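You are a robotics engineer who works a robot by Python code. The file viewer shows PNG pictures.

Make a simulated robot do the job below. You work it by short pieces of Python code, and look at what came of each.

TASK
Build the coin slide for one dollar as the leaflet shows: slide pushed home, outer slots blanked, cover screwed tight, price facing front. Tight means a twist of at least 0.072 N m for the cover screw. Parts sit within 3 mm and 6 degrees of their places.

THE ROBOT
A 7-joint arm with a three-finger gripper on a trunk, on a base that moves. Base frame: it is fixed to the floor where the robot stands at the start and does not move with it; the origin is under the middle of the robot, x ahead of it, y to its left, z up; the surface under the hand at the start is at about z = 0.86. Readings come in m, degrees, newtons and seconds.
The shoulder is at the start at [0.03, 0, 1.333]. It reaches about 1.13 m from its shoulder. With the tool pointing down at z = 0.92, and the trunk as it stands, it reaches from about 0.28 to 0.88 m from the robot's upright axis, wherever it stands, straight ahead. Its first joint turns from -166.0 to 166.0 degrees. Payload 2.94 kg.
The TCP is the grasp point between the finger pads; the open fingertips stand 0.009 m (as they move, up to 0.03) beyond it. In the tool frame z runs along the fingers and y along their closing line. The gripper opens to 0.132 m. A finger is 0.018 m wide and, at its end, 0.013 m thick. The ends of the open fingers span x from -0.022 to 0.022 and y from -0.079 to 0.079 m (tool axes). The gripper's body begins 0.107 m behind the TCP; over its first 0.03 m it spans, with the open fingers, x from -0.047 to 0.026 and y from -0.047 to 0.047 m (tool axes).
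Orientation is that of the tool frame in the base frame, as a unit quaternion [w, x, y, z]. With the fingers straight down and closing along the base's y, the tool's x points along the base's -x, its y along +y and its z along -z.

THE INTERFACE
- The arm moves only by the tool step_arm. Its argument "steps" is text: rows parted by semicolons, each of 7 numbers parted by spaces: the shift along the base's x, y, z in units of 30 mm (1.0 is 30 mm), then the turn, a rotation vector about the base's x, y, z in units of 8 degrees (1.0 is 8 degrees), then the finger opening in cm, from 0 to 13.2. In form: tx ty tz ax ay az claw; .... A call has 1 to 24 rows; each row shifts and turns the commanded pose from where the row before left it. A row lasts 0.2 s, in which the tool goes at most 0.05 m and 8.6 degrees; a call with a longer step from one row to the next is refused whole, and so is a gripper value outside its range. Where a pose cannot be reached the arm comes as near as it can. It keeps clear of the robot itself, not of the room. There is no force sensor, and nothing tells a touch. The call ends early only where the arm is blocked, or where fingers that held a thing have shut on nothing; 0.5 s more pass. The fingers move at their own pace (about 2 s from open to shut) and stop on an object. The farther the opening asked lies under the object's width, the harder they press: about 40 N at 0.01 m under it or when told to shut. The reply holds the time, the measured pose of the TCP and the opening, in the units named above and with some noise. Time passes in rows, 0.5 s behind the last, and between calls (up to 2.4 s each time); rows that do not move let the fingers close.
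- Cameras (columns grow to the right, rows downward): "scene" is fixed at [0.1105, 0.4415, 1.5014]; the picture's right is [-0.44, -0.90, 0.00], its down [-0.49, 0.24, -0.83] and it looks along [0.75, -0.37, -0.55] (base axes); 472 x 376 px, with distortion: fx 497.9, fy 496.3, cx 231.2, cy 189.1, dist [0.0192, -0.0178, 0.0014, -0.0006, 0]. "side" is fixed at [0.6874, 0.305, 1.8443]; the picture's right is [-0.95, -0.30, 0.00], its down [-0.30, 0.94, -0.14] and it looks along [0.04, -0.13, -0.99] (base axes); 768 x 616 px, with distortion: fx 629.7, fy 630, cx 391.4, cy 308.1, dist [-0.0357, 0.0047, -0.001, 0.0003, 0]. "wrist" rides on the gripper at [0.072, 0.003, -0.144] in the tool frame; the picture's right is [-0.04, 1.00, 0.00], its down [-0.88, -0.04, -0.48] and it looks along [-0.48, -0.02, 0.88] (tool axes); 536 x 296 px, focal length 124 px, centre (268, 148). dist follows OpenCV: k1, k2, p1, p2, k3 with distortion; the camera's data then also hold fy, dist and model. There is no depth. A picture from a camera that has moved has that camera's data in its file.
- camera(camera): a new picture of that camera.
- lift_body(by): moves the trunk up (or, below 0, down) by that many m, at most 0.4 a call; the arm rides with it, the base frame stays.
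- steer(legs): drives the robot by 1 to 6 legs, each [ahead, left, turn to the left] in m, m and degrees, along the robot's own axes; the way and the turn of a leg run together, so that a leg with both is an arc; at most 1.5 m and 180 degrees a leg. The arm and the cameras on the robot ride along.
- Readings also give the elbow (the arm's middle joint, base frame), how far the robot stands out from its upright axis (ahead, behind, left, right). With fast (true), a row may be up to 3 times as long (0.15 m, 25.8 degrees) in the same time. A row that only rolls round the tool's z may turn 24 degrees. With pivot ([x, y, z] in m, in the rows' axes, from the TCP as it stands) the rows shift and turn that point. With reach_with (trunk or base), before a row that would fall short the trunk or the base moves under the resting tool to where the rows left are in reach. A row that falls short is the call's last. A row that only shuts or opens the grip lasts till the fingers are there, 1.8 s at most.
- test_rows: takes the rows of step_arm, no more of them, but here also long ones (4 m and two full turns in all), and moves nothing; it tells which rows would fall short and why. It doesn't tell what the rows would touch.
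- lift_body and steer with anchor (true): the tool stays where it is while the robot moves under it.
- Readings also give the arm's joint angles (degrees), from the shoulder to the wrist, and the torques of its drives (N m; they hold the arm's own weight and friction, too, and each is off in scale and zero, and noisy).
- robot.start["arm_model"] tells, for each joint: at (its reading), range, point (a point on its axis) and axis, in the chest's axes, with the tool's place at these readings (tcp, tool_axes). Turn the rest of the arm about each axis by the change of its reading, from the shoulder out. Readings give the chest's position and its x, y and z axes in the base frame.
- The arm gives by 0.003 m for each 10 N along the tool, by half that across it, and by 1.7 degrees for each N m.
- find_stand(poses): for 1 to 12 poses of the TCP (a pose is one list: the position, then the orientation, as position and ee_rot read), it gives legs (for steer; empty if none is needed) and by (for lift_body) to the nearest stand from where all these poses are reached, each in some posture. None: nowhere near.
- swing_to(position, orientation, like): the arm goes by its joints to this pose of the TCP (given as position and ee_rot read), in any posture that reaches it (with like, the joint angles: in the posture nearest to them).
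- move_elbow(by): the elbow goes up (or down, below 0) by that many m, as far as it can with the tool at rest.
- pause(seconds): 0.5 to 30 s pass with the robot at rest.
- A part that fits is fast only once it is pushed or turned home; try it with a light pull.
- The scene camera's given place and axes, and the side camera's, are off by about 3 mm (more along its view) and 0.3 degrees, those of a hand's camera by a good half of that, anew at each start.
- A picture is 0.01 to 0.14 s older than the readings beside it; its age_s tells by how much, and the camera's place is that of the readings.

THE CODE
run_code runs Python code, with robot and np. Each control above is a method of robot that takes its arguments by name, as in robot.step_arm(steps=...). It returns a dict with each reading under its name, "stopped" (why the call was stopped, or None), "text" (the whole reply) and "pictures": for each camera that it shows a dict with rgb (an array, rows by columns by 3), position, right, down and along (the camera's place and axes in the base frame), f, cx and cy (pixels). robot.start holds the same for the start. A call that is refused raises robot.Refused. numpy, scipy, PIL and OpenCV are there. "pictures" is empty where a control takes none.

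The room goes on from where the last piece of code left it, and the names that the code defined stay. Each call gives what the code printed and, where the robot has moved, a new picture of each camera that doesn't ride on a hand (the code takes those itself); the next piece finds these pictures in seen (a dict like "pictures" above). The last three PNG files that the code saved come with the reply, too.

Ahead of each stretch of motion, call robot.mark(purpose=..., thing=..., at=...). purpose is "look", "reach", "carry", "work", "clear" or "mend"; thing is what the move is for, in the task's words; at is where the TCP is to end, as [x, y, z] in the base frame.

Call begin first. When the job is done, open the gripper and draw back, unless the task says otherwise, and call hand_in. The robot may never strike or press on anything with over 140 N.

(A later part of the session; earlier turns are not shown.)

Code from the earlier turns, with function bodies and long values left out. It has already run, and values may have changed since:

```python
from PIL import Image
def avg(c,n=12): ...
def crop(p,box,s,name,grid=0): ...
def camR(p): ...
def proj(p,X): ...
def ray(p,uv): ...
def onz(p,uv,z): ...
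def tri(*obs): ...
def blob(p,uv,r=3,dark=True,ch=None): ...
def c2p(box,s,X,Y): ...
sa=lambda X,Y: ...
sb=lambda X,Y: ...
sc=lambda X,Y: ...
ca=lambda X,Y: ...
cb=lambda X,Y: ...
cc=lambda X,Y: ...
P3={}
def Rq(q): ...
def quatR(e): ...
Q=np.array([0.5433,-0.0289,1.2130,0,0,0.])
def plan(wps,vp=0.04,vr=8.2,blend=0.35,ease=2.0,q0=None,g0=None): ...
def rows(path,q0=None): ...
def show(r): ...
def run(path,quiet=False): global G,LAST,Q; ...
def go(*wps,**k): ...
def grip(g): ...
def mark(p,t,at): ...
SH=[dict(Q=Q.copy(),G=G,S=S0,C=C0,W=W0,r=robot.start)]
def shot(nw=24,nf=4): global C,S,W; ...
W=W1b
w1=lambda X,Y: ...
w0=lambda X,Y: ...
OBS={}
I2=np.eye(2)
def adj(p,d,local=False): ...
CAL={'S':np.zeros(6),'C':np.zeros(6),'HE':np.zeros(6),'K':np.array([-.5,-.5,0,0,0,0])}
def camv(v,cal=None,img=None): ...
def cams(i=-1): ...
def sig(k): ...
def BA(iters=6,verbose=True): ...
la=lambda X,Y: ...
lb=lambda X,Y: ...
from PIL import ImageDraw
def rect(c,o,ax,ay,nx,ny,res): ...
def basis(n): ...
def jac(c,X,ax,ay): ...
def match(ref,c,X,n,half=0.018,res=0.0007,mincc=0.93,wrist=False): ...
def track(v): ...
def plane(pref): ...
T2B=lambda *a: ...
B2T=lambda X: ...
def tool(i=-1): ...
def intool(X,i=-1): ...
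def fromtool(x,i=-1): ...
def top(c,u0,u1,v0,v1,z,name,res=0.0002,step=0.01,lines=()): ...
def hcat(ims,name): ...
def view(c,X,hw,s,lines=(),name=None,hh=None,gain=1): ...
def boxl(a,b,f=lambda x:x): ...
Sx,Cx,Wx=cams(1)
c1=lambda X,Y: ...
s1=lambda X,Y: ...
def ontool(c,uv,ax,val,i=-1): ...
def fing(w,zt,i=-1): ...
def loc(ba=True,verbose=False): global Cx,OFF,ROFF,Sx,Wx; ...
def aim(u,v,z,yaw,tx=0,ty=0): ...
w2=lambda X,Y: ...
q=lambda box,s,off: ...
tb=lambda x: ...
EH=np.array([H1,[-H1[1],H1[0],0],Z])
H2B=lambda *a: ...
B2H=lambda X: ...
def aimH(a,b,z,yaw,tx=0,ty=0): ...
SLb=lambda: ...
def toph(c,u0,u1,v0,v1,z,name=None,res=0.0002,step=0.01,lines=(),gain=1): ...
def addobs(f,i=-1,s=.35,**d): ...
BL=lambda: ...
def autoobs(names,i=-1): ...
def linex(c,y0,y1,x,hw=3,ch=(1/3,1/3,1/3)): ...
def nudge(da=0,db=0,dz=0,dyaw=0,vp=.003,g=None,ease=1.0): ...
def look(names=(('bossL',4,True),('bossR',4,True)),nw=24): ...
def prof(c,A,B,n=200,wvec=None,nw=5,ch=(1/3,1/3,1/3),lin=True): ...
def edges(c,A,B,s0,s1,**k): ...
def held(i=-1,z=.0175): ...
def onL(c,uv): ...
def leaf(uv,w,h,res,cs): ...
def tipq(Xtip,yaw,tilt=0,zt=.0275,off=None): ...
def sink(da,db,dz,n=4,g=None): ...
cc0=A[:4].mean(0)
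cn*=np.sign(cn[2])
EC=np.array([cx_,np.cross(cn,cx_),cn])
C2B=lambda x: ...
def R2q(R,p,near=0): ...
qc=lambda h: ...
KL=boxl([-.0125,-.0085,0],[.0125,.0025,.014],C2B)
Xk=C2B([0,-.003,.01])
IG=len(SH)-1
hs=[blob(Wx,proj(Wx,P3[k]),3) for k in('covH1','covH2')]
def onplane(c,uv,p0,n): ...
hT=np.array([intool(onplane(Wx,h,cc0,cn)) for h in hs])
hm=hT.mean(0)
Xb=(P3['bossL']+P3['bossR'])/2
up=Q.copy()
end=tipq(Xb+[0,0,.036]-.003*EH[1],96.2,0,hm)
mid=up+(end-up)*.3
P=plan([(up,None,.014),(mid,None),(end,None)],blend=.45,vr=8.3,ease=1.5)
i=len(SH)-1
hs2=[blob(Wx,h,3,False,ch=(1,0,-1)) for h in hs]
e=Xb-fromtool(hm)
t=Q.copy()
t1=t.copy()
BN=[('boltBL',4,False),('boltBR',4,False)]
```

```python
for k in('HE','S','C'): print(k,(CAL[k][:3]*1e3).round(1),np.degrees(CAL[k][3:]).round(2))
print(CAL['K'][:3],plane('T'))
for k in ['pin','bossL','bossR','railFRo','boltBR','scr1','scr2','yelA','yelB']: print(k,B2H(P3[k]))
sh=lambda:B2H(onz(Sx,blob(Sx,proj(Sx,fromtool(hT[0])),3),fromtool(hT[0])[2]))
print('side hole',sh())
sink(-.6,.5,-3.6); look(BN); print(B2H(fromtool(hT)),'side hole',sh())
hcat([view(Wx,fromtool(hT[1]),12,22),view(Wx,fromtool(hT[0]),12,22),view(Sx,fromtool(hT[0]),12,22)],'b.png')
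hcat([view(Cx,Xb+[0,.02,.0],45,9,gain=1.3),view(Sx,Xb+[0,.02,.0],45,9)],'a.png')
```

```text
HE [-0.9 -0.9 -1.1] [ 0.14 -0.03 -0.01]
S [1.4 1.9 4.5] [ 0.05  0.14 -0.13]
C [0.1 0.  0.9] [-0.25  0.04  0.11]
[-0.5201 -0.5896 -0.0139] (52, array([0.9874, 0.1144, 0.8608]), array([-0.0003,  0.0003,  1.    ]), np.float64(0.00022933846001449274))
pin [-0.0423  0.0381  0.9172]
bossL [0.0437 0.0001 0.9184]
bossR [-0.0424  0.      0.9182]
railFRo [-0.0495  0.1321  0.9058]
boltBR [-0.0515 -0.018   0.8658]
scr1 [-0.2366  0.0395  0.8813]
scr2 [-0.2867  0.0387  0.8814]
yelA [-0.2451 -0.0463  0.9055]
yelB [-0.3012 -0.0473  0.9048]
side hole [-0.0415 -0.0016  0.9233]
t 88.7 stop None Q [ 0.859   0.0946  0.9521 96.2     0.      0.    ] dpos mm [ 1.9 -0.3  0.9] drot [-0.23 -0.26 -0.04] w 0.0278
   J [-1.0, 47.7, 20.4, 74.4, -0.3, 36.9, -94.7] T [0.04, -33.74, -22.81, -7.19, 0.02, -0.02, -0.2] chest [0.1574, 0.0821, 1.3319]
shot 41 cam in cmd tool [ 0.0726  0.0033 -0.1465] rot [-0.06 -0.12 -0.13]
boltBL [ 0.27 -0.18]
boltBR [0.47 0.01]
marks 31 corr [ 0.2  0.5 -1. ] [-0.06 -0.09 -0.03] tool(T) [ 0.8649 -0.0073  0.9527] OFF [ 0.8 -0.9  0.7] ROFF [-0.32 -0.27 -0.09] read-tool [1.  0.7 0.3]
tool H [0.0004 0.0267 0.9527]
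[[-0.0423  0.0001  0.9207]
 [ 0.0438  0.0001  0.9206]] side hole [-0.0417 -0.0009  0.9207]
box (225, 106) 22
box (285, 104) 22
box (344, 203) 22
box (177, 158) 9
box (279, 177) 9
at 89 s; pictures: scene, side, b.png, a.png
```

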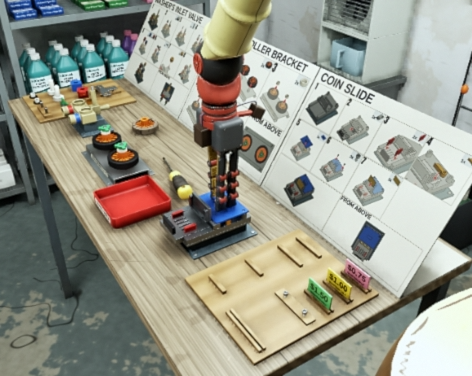

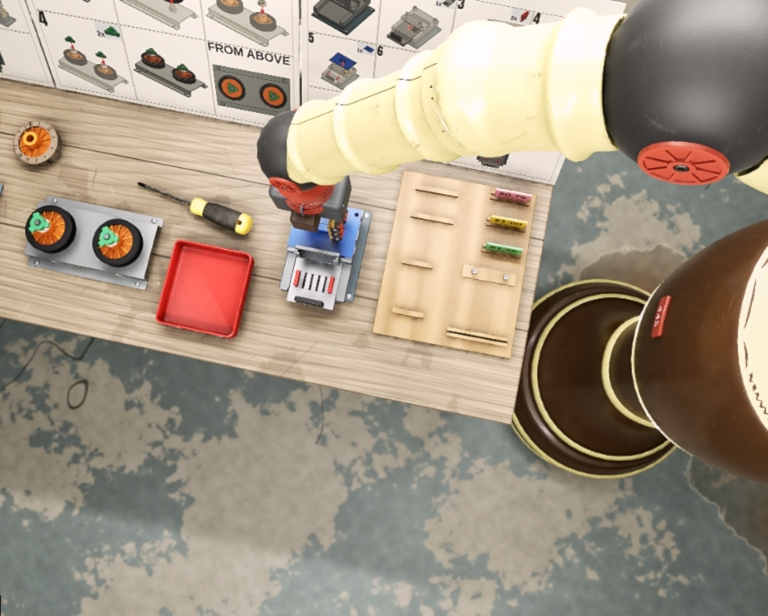

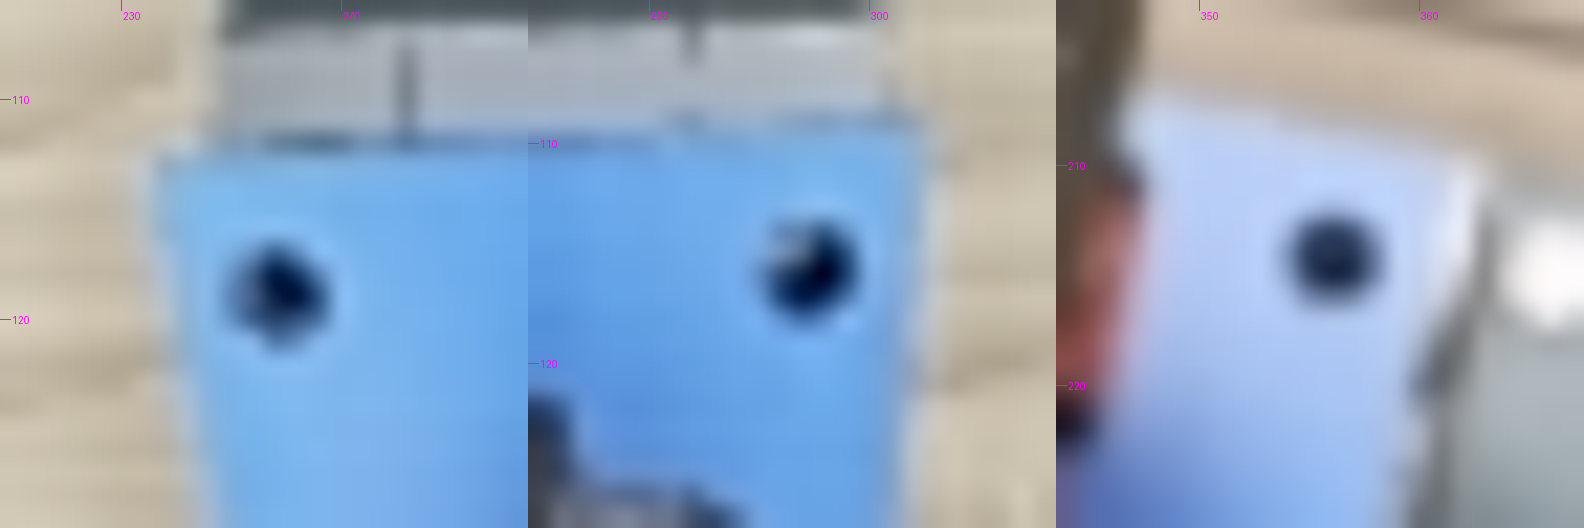

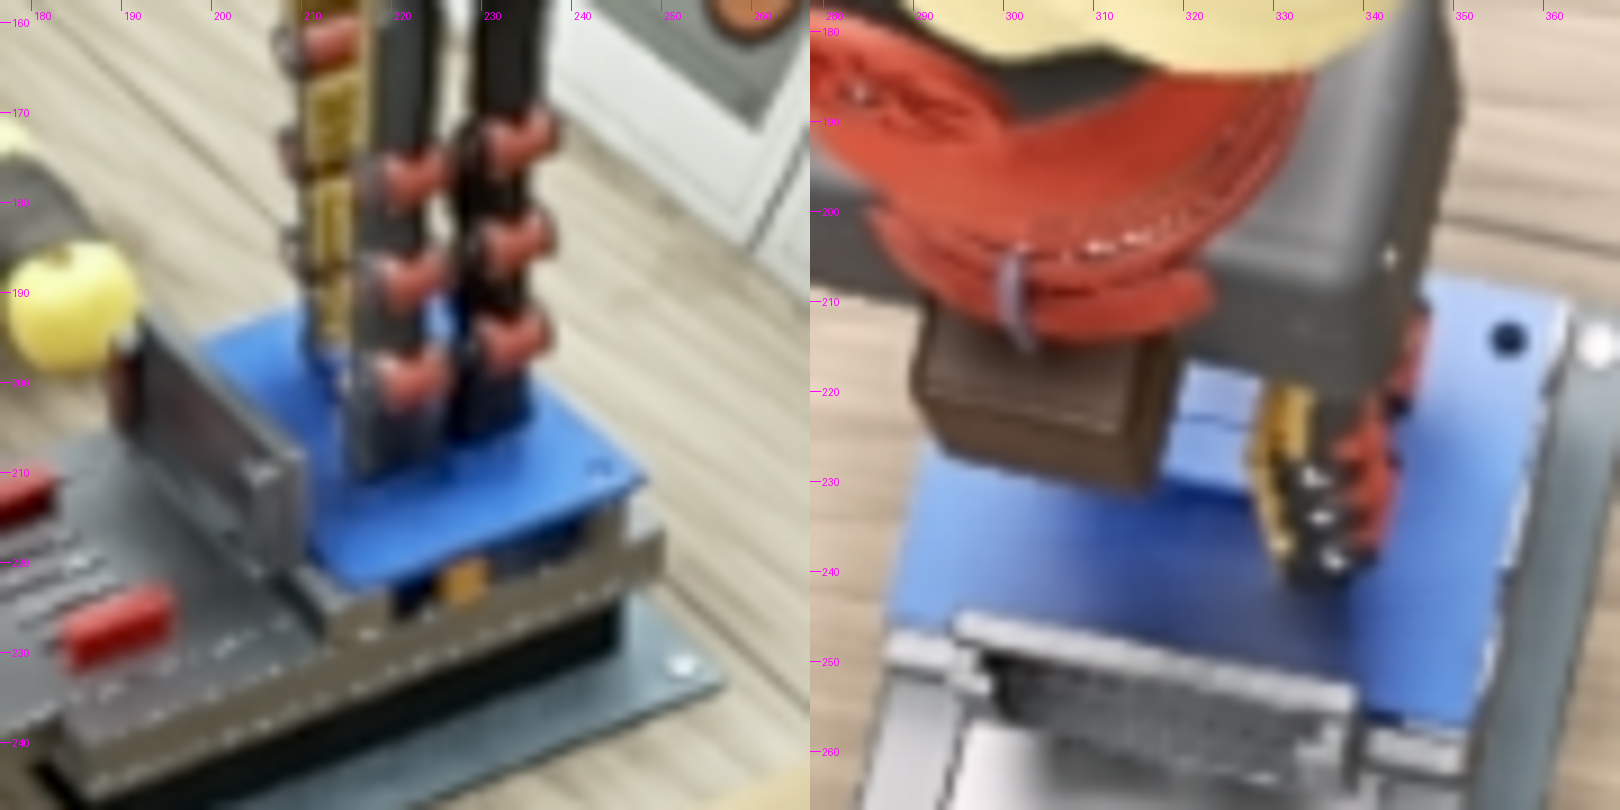

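```python
for i in (19,26,30,39,40,41):
    c=camv(i); print(i,'back edge',[edges(c,H2B(a,-.020,.9062),H2B(a,-.0085,.9062),-20,-8.5,wvec=EH[0]*.012,nw=25,lin=False) for a in(-.02,.02)],'bolt',B2H(onz(c,blob(c,proj(c,P3['boltBR']),4,False),.8658)) if i>38 else '')
c=cams(37)[0]; print('S back',[edges(c,H2B(a,-.020,.9062),H2B(a,-.0085,.9062),-20,-8.5,wvec=EH[0]*.012,nw=25,lin=False) for a in(-.02,.02)])
print('S boss',blob(c,proj(c,P3['bossR']),3),proj(c,P3['bossR']),'cover hole',blob(Sx,proj(Sx,fromtool(hT[0])),3),'expected',proj(c,P3['bossR']+[0,0,.0025]))
ims=[toph(camv(i),-.056,.056,-.022,.012,z,res=.00012,step=.005) for i,z in((26,.9062),(41,.9062),(41,.9207))]+[toph(Sx,-.056,.056,-.022,.012,.9207,res=.00012,step=.005)]
o=Image.new('RGB',(ims[0].width,ims[0].height*4))
for i,m in enumerate(ims): o.paste(m,(0,i*m.height))
o.save('a.png')
print(Wx['rgbf'][113:120,294:301,0].round(0)); print(Wx['rgbf'][116:123,234:241,0].round(0))
print('cover edges S: right',edges(Sx,H2B(-.054,.02,.9207),H2B(-.044,.02,.9207),-54,-44,wvec=EH[1]*.01,nw=15,ch=(-1,0,1),lin=False),'left',edges(Sx,H2B(.044,.055,.9207),H2B(.056,.055,.9207),44,56,wvec=EH[1]*.005,nw=15,ch=(-1,0,1),lin=False))
```

```text
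19 back edge [array([-13.66]), array([-13.76])] bolt 
26 back edge [array([-13.7]), array([-13.76])] bolt 
30 back edge [array([-13.83]), array([-13.81])] bolt 
39 back edge [array([-13.95]), array([-19.68, -13.85])] bolt [-0.0516 -0.0179  0.8658]
40 back edge [array([-19.05, -13.66]), array([-18.78, -17.33, -13.74])] bolt [-0.0514 -0.0179  0.8658]
41 back edge [array([-18.95, -13.67]), array([-18.16, -17.54, -13.73])] bolt [-0.0514 -0.0179  0.8658]
S back [array([-13.81]), array([-13.82])]
S boss [356.597  215.5048] [356.5926 215.4696] cover hole [356.1514 214.3344] expected [356.5063 215.0029]
[[115. 121. 123. 132. 133. 128. 124.]
 [117. 123.  98.  91.  59.  97. 127.]
 [118. 120. 112.  79.   9.  45. 129.]
 [115.  94.  47.  12.   0.  32. 119.]
 [114. 102.  34.   0.  18.  72. 122.]
 [111. 116.  90.  63.  86. 128. 118.]
 [106. 110. 111. 116. 117. 115. 110.]]
[[129. 130. 132. 131. 130. 128. 119.]
 [131. 121. 101.  58.  91. 132. 127.]
 [133. 103.  61.   3.  22.  83. 130.]
 [134.  91.  65.  13.   0.  48. 133.]
 [133. 101.  60.  40.  49.  73. 132.]
 [132. 131. 128.  80.  95. 128. 130.]
 [131. 126. 132. 131. 132. 132. 126.]]
cover edges S: right [-48.89] left [51.03]
at 89 s; pictures: a.png
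```

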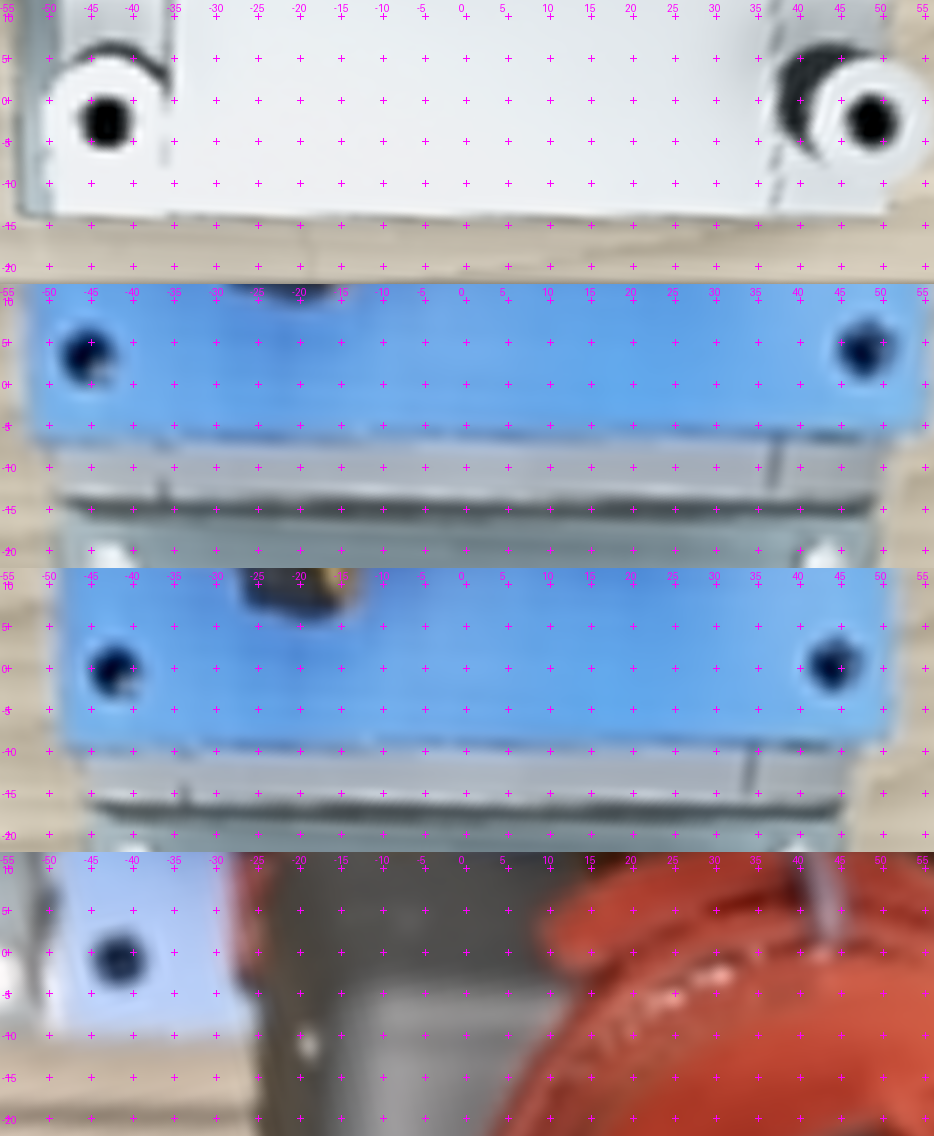

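```python
def covpos(Wx,Sx=None,z=.9214):
    eb=[edges(Wx,H2B(a,-.0135,z),H2B(a,-.004,z),-13.5,-4,wvec=EH[0]*.012,nw=25,ch=(-1,0,1),lin=False) for a in(-.03,.03)]
    ea=[edges(Wx,H2B(s*.046,.012,z),H2B(s*.055,.012,z),s*46,s*55,wvec=EH[1]*.008,nw=25,ch=(-1,0,1),lin=False) for s in(-1,1)]
    print('back',eb,'sides',ea,'holes',[(B2H(onz(Wx,blob(Wx,proj(Wx,H2B(a,0,z)),3,ch=(0,0,1)),z))[:2]*1e3).round(2) for a in(-.0424,.0437)])
    if Sx is not None: print('side hole',(B2H(onz(Sx,blob(Sx,proj(Sx,H2B(-.0424,0,z)),3,ch=(0,0,1)),z))[:2]*1e3).round(2))
covpos(Wx,Sx)
nudge(-.3,.35,1.0,-.45); look(BN); covpos(Wx,Sx)
hcat([view(Wx,fromtool(hT[1]),12,22),view(Wx,fromtool(hT[0]),12,22),view(Sx,fromtool(hT[0]),12,22)],'b.png')
hcat([view(camv(i),P3[k],9,22) for i,k in((31,'scr1'),(31,'scr2'),(37,'scr1'),(38,'scr2'))],'a.png')
hcat([view(camv(i),P3[k],9,22) for i,k in((13,'scr2'),(36,'scr1'),(30,'scr1'),(25,'scr2'))],'c.png')
```

```text
back [array([-9.87]), array([-9.3])] sides [array([-49.15]), array([51.01])] holes [array([-42.3 ,  -0.54]), array([43.76,  0.11])]
side hole [-41.81  -0.71]
t 89.2 stop None Q [ 0.8587  0.0949  0.9531 95.75    0.      0.    ] dpos mm [ 2.1 -0.2  0.2] drot [-0.16 -0.01 -0.16] w 0.0278
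   J [-1.1, 47.9, 20.3, 74.2, -0.2, 37.4, -94.4] T [-0.67, -34.44, -22.85, -7.36, 0.02, -0.48, -0.18] chest [0.1574, 0.0821, 1.3318]
shot 42 cam in cmd tool [ 0.0729  0.0021 -0.1457] rot [-0.01  0.2  -0.12]
boltBL [0.43 0.01]
boltBR [0.58 0.38]
marks 33 corr [ 0.   0.4 -1. ] [-0.06 -0.21  0.14] tool(T) [ 0.8648 -0.0072  0.953 ] OFF [ 1.1 -1.1 -0. ] ROFF [-0.27 -0.07  0.09] read-tool [1.1 1.  0.3]
tool H [0.0003 0.0268 0.953 ]
back [array([-9.51]), array([-9.28])] sides [array([-49.46]), array([50.79])] holes [array([-42.48,  -0.31]), array([43.69,  0.03])]
side hole [-42.08  -0.6 ]
box (225, 106) 22
box (285, 104) 22
box (344, 203) 22
box (179, 109) 22
box (145, 71) 22
box (215, 125) 22
box (179, 123) 22
box (180, 94) 22
box (242, -254) 22
box (408, 65) 22
box (191, 128) 22
at 89 s; pictures: scene, side, b.png, a.png, c.png
```

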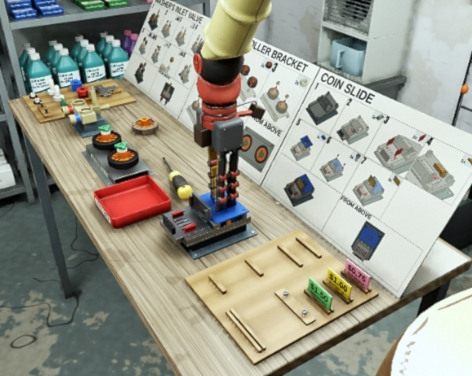

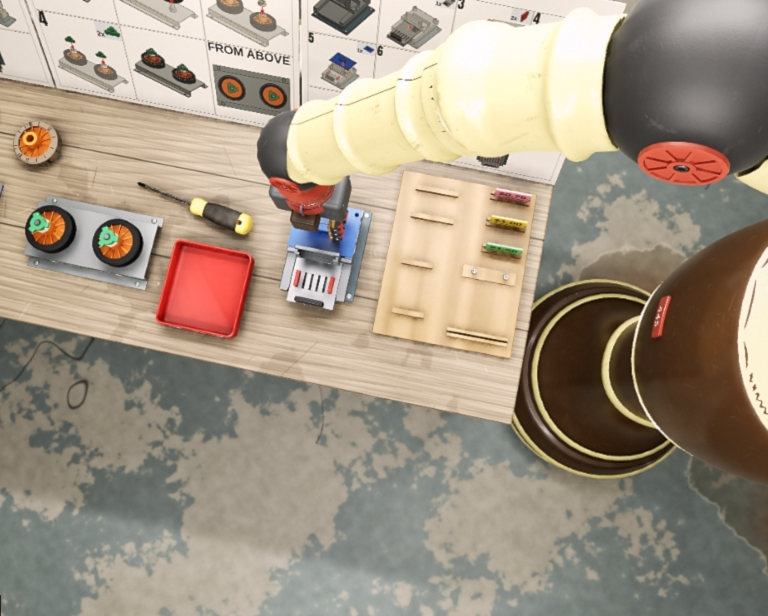

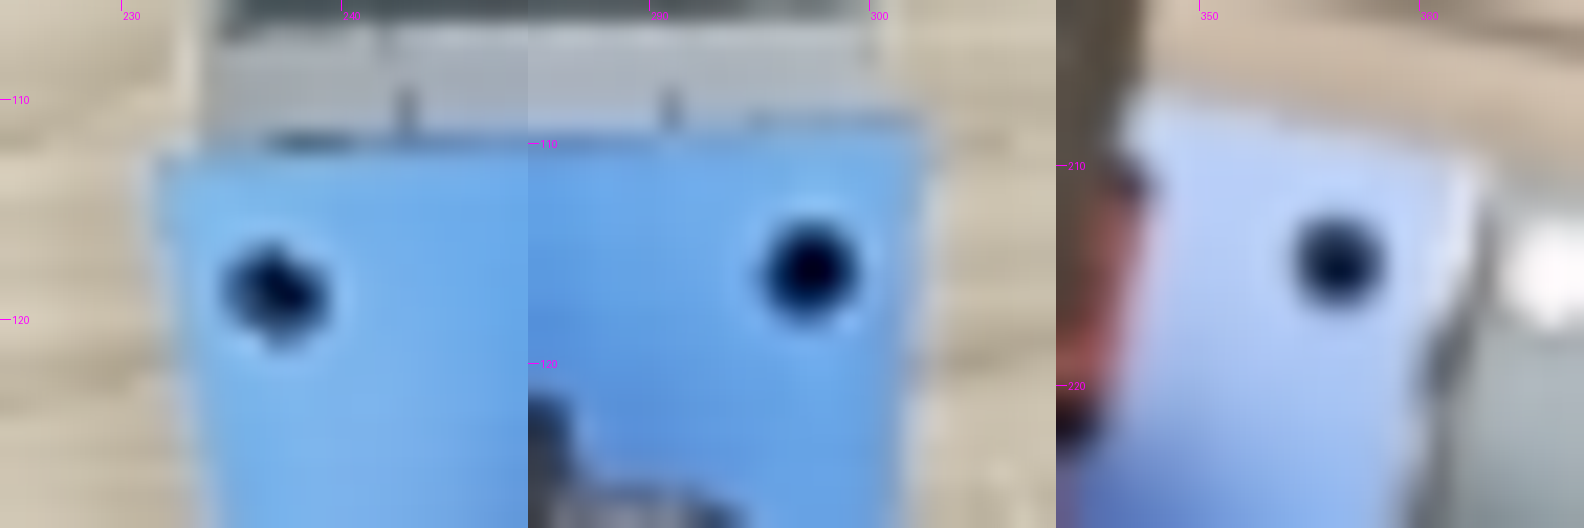

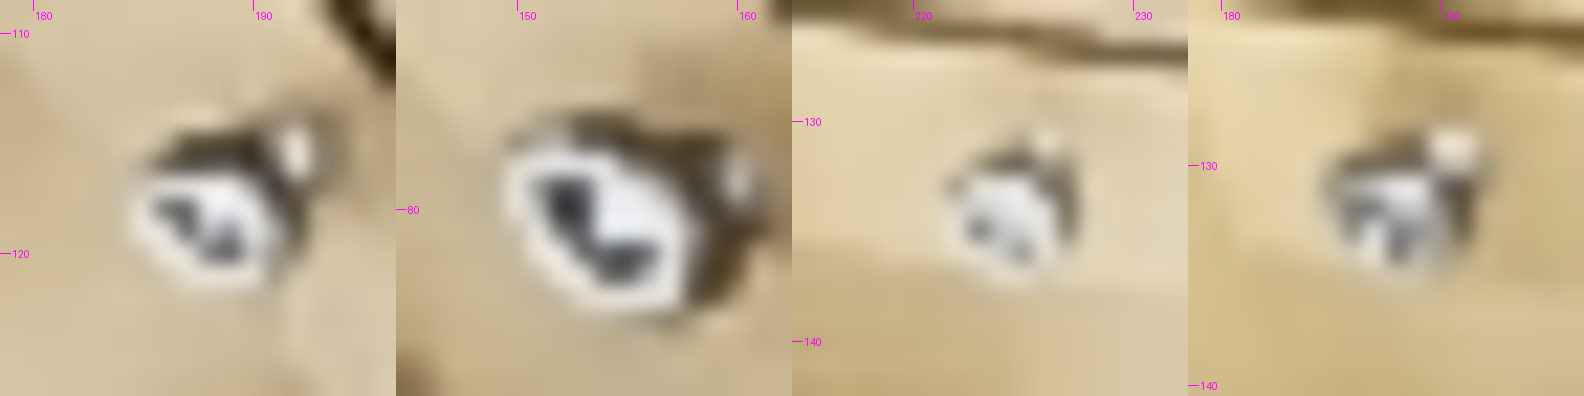

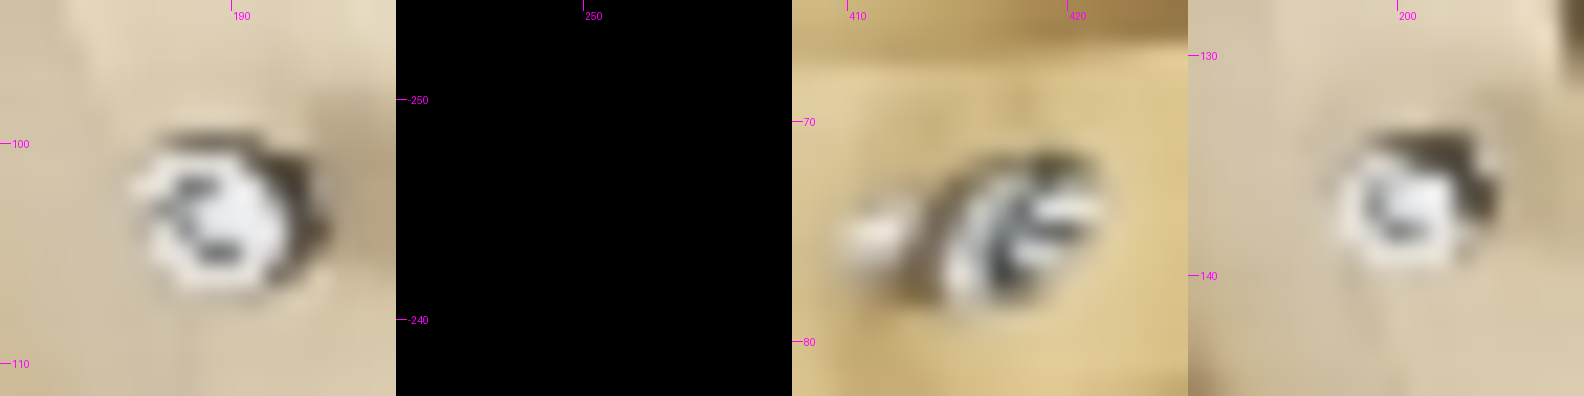

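```python
ims=[]
for k in('scr1','scr2'):
    b=B2T(P3[k]); print(k,b)
    ims.append(hcat([top(c,b[0]-.011,b[0]+.011,b[1]-.011,b[1]+.011,.8808,None,.00008,.005) for c in (cams(42)[0],cams(42)[1],camv(13),camv(31),camv(38),camv(30))],'/tmp/x.jpg'))
ims.append(hcat([top(c,.555,.65,-.01,.028,.871,None,.00023,.01) for c in (cams(42)[0],cams(42)[1],camv(31),camv(30))],'/tmp/x.jpg'))
def vcat(ims,name):
    o=Image.new('RGB',(max(i.width for i in ims),sum(i.height for i in ims))); y=0
    for m in ims: o.paste(m,(0,y)); y+=m.height
    o.save(name)
vcat(ims,'a.png')
hcat(leaf((412,78),.11,.10,.00014,[camv('S'),cams(42)[1]]),'b.png')
hcat([view(camv(i),onL(camv('S'),(436,62)),25,11) for i in (0,5,39)],'c.png')
```

```text
scr1 [0.6281 0.0083 0.8814]
scr2 [0.578  0.0082 0.8814]
box (208, 152) 11
box (58, -129) 11
box (859, -1059) 11
at 89 s; pictures: a.png, b.png, c.png
```

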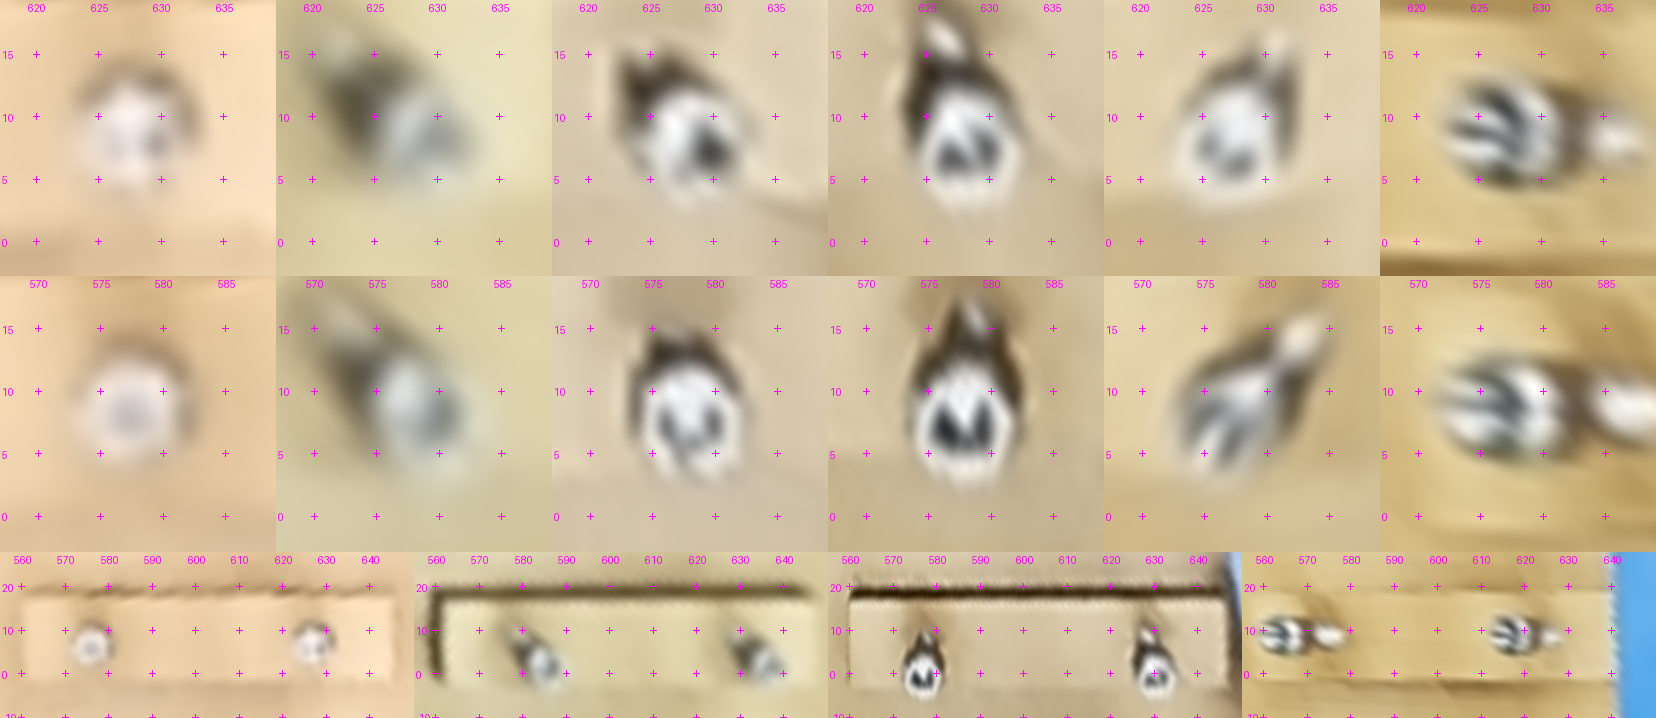

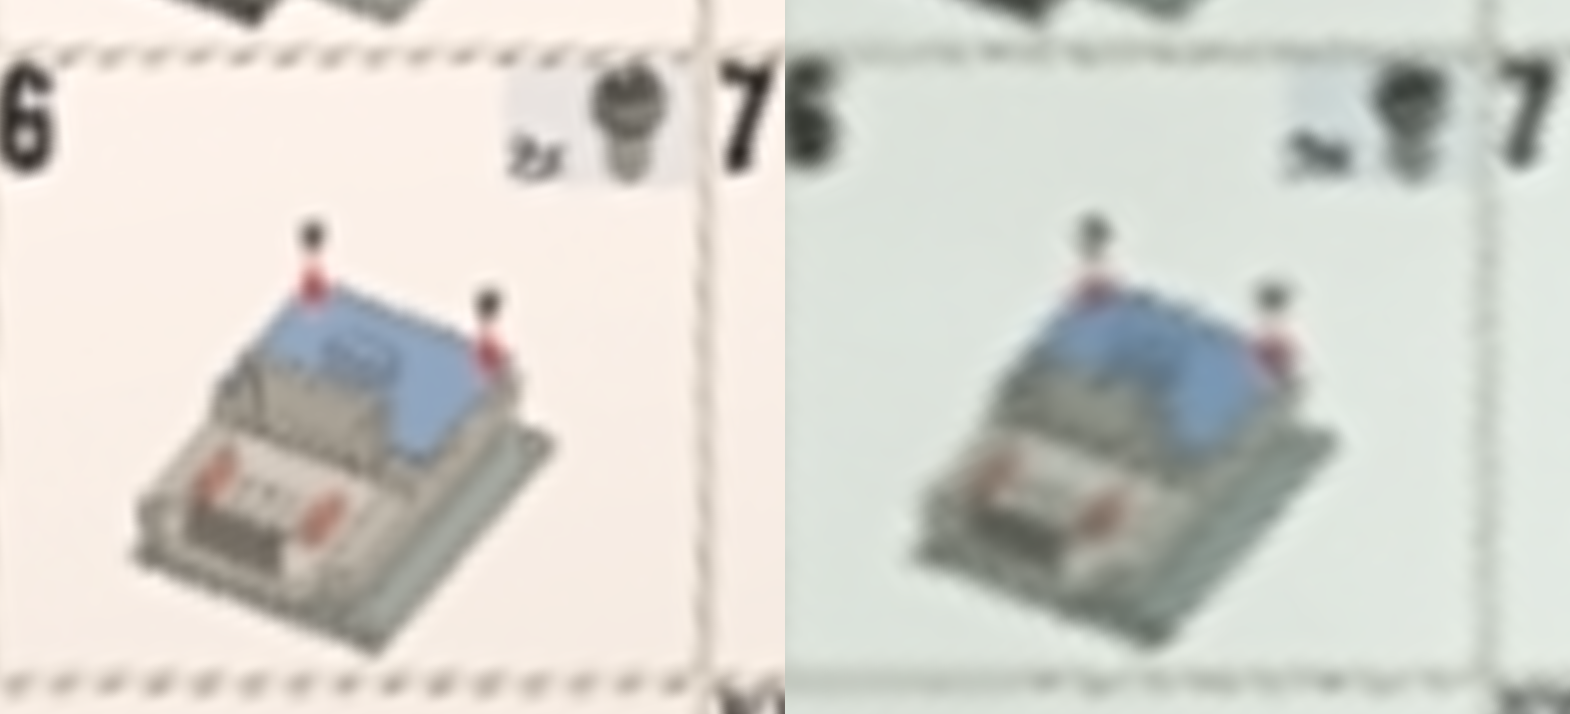

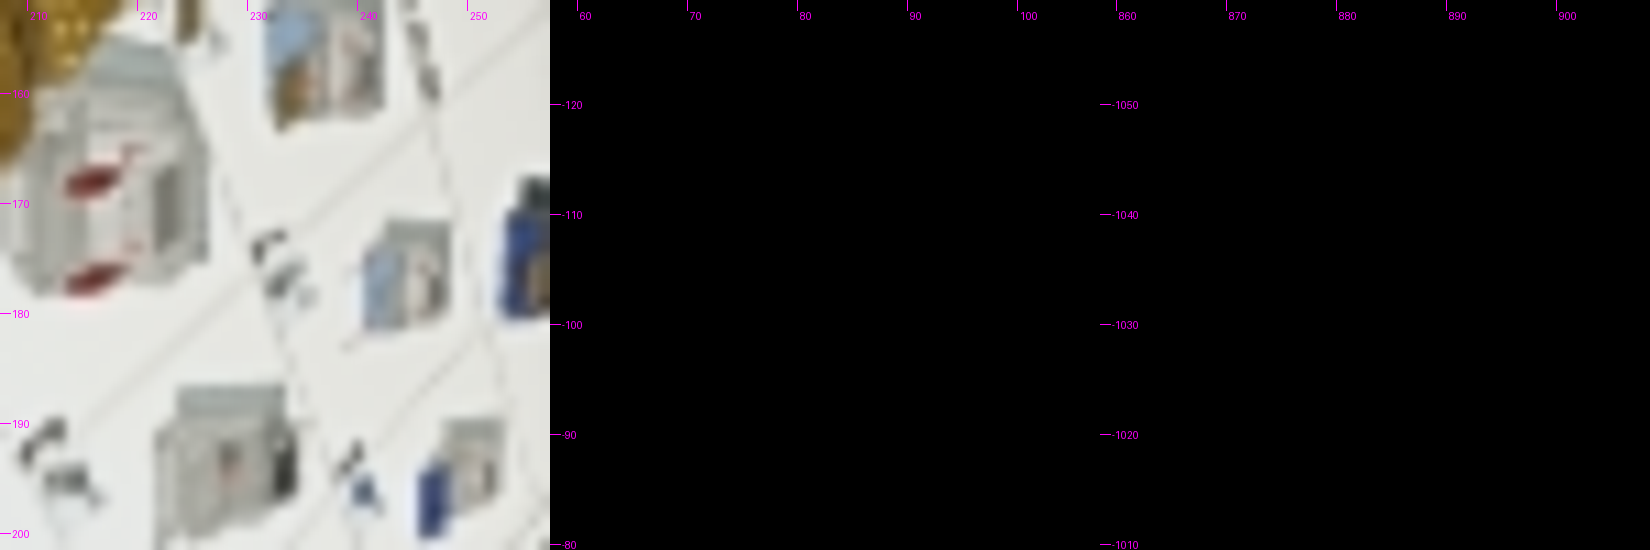

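```python
ztip=lambda w:.030-.055+np.sqrt(.055**2-(w/2-.0228)**2)
ims=[]
for i in (37,38,12,31,1,32,13,26):
    w=SH[i]['r']['gripper_width']; c=cams(i)[1]; L=[l for j,l in enumerate(fing(w,ztip(w),i)) if j%6==1]
    print(i,w,round(ztip(w),4),end=' '); ims.append(view(c,fromtool([0,0,.025],i),17,12,L,hh=14,gain=1.5))
vcat([hcat(ims[:4],'/tmp/x.jpg'),hcat(ims[4:],'/tmp/x.jpg')],'a.png')
for i in (0,37,38,39,12,25,31,1,2,32,5,6,13,14,26):
    w=SH[i]['r']['gripper_width']; f=lambda x:fromtool(x,i); c=camv(i); z=ztip(w)
    print(i,w,'finger edge x',edges(c,f([.017,w/2+.007,z]),f([.027,w/2+.007,z]),17,27,wvec=tool(i)[1][:,1]*.002,lin=False),'thumb',edges(c,f([.004,-w/2-.007,z]),f([.013,-w/2-.007,z]),4,13,wvec=tool(i)[1][:,1]*.002,lin=False))
i=37;w=SH[i]['r']['gripper_width']; p,R=tool(i)
def padview(i,c,y):
    p,R=tool(i); a,_=rect(c,fromtool([0,y,.01],i),R[:,0],R[:,2],601,601,.0001); im=Image.fromarray((255*(np.clip(a,0,255)/255)**.7).astype(np.uint8)); d=ImageDraw.Draw(im)
    for x in(-22,-9,-4,4,9,22): d.line([(300+x*10,400),(300+x*10,600)],fill=(0,255,0))
    for z in(25,30): d.line([(0,200+z*10),(600,200+z*10)],fill=(255,0,255))
    return im
hcat([padview(37,cams(37)[1],.0184),padview(38,cams(38)[1],.0139),padview(12,cams(12)[1],-.0102)],'b.png')
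```

```text
37 0.0368 0.0298 box (236, 250) 12
38 0.0278 0.0293 box (237, 256) 12
12 0.0204 0.0285 box (220, 292) 12
31 0.0168 0.0281 box (203, 273) 12
1 0.0156 0.0279 box (310, 220) 12
32 0.0087 0.0268 box (204, 276) 12
13 0.006 0.0263 box (219, 301) 12
26 0.0063 0.0264 box (172, 208) 12
0 0.1319 finger edge x [21.09] thumb [7.93]
37 0.0368 finger edge x [21.2] thumb [8.16]
38 0.0278 finger edge x [21.23] thumb [8.27]
39 0.0278 finger edge x [21.13] thumb [8.34]
12 0.0204 finger edge x [20.99] thumb [8.17]
25 0.02 finger edge x [21.] thumb [8.23]
31 0.0168 finger edge x [21.26] thumb [8.25]
1 0.0156 finger edge x [20.97 26.25] thumb [8.11]
2 0.0156 finger edge x [21.36] thumb [8.39]
32 0.0087 finger edge x [21.48] thumb [8.2]
5 0.0081 finger edge x [21.4] thumb [8.17]
6 0.0081 finger edge x [21.43] thumb [8.28]
13 0.006 finger edge x [21.44] thumb [8.08]
14 0.006 finger edge x [21.49] thumb [8.04]
26 0.0063 finger edge x [21.54] thumb [8.23]
at 89 s; pictures: a.png, b.png
```

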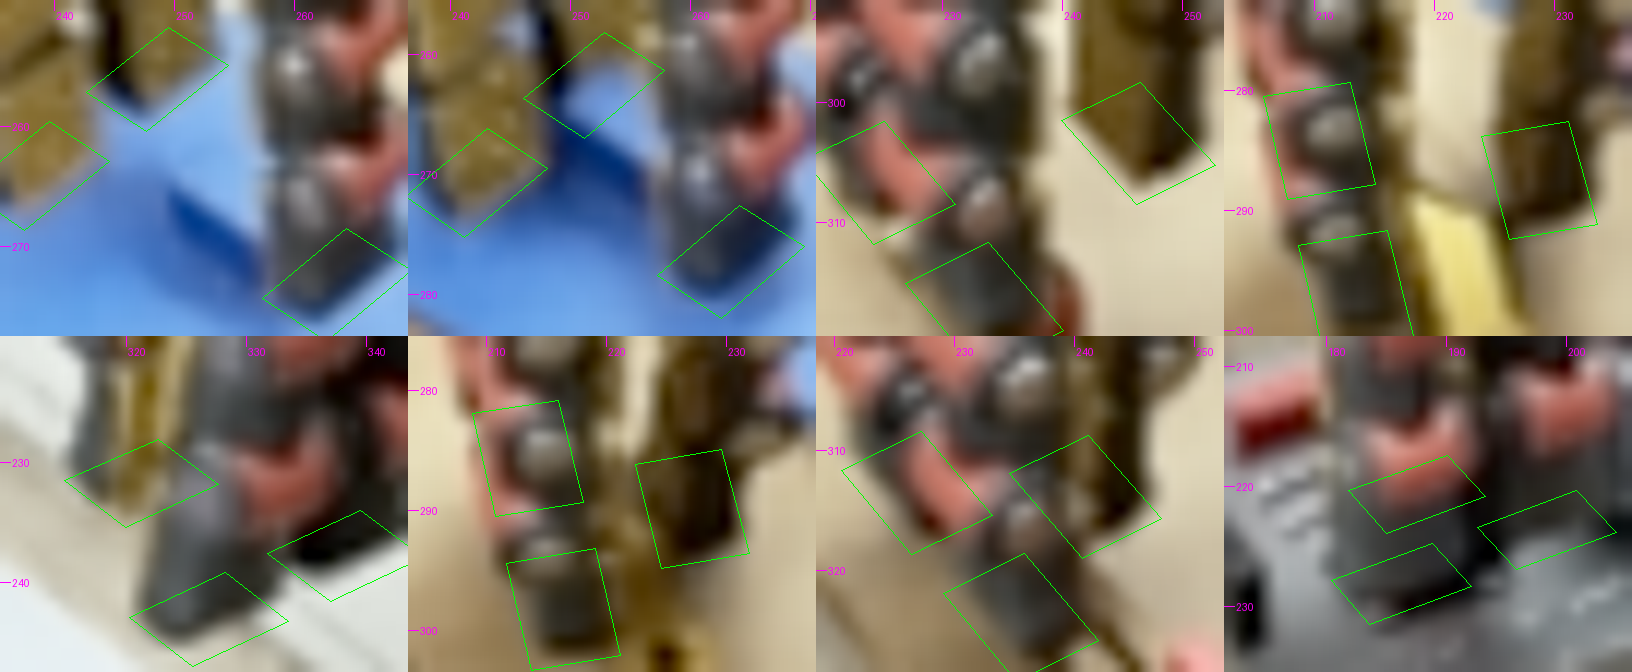

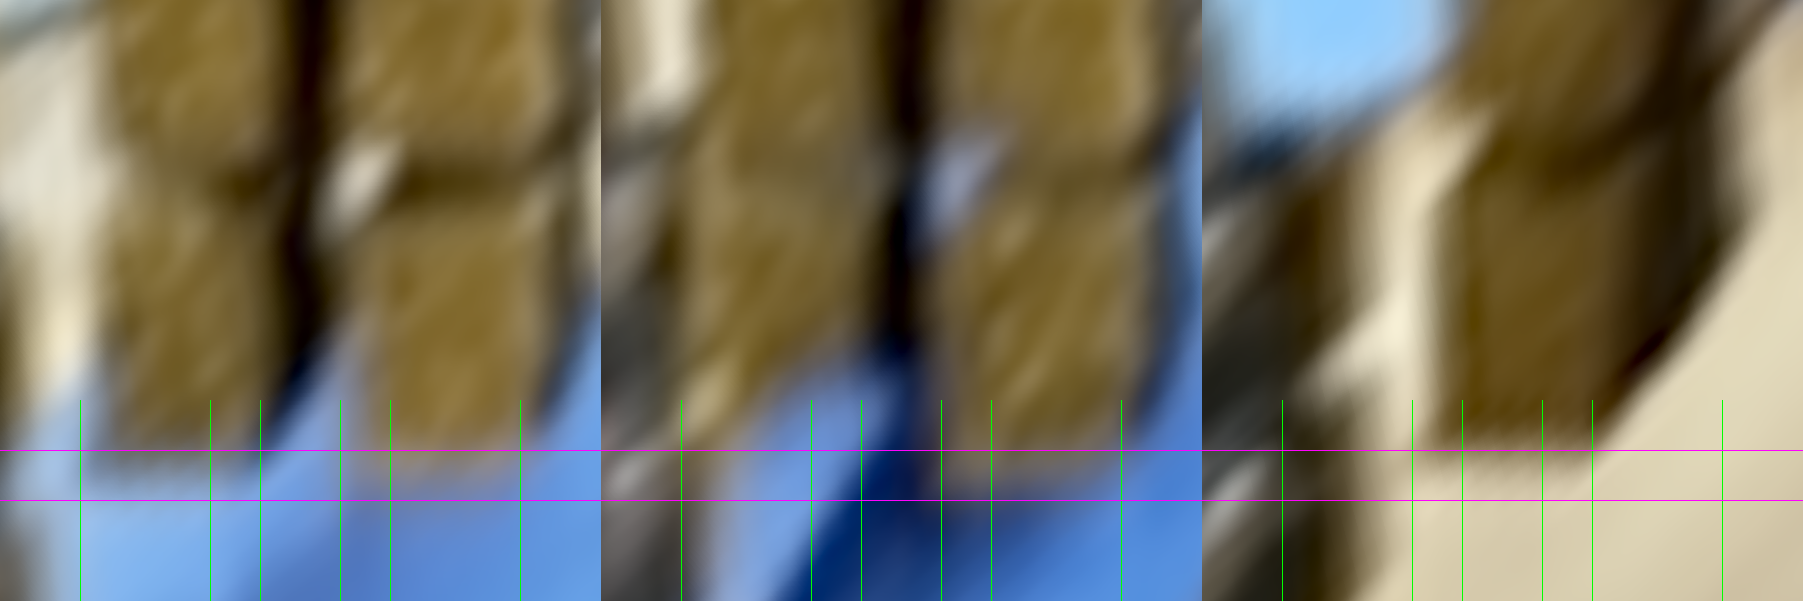

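```python
mark('clear','cover',Q[:3]+[0,0,.025]); t=Q.copy(); t[2]-=.0003; run([(t,3.7),(t,3.7)])
OFF=np.array([0,-.0003,.0002]); PIV=np.array([.0062,0,.027])
Xs=P3['scr1'].copy(); Xs[2]=.8765
up=Q.copy(); up[2]+=.026
mark('reach','cover screw',tipq(Xs,130,0,PIV))
go((up,None,.01),(aim(.78,-.005,.975,108),None),(tipq(Xs+[0,0,.055],130,0,PIV),1.7),(tipq(Xs+[0,0,.009],130,0,PIV),None,.014),blend=.45)
shot(); loc(); print((fromtool(PIV)-Xs)*1e3)
for a in(-.0424,.0437): print('side hole',(B2H(onz(Sx,blob(Sx,proj(Sx,H2B(a,0,.9214)),3,ch=(0,0,1)),.9214))[:2]*1e3).round(2))
circ=lambda X,r:np.array([X+r*np.array([np.cos(a),np.sin(a),0]) for a in np.linspace(0,2*np.pi,25)])
hcat([view(Cx,Xs,20,13,gain=1.3),view(Sx,Xs,20,13),view(Wx,Xs,20,13,[circ(P3['scr1'],.0047)],gain=1.3)],'a.png')
crop(W,(170,50,370,190),7,'b.png',10)
```

```text
t 90.1 stop None Q [ 0.8587  0.0949  0.9528 95.75    0.      0.    ] dpos mm [ 1.3 -1.6 -0.6] drot [ 0.32  0.02 -0.16] w 0.0367
   J [-0.9, 47.8, 20.4, 74.4, 0.4, 37.1, -95.0] T [-0.14, -35.49, -23.23, -7.48, 0.12, -0.12, -0.22] chest [0.1576, 0.082, 1.3318]
t 93.4 stop None Q [  0.6189   0.0866   0.9123 130.       0.       0.    ] dpos mm [ 0.6 -0.8 -0.9] drot [-0.06  0.15 -0.05] w 0.0167
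   J [-0.5, 28.1, 37.8, 104.5, 0.5, 9.4, -129.8] T [-0.02, -25.62, -17.74, -1.76, 0.02, -0.34, -0.16] chest [0.1563, 0.0819, 1.3312]
shot 43 cam in cmd tool [ 0.0726  0.0027 -0.1442] rot [ 0.13  0.11 -0.12]
marks 9 corr [ 0.  -0.3 -0.4] [-0.03  0.06 -0.06] tool(T) [0.6255 0.0132 0.9117] OFF [ 0.8 -0.5 -0.6] ROFF [-0.04  0.01 -0.11] read-tool [-0.2 -0.3 -0.3]
[ 0.7725 -0.262   8.2119]
side hole [-42.82  -0.16]
side hole [43.12 -0.11]
box (265, 274) 13
box (453, 251) 13
box (248, 110) 13
at 93 s; pictures: scene, side, a.png, b.png
```

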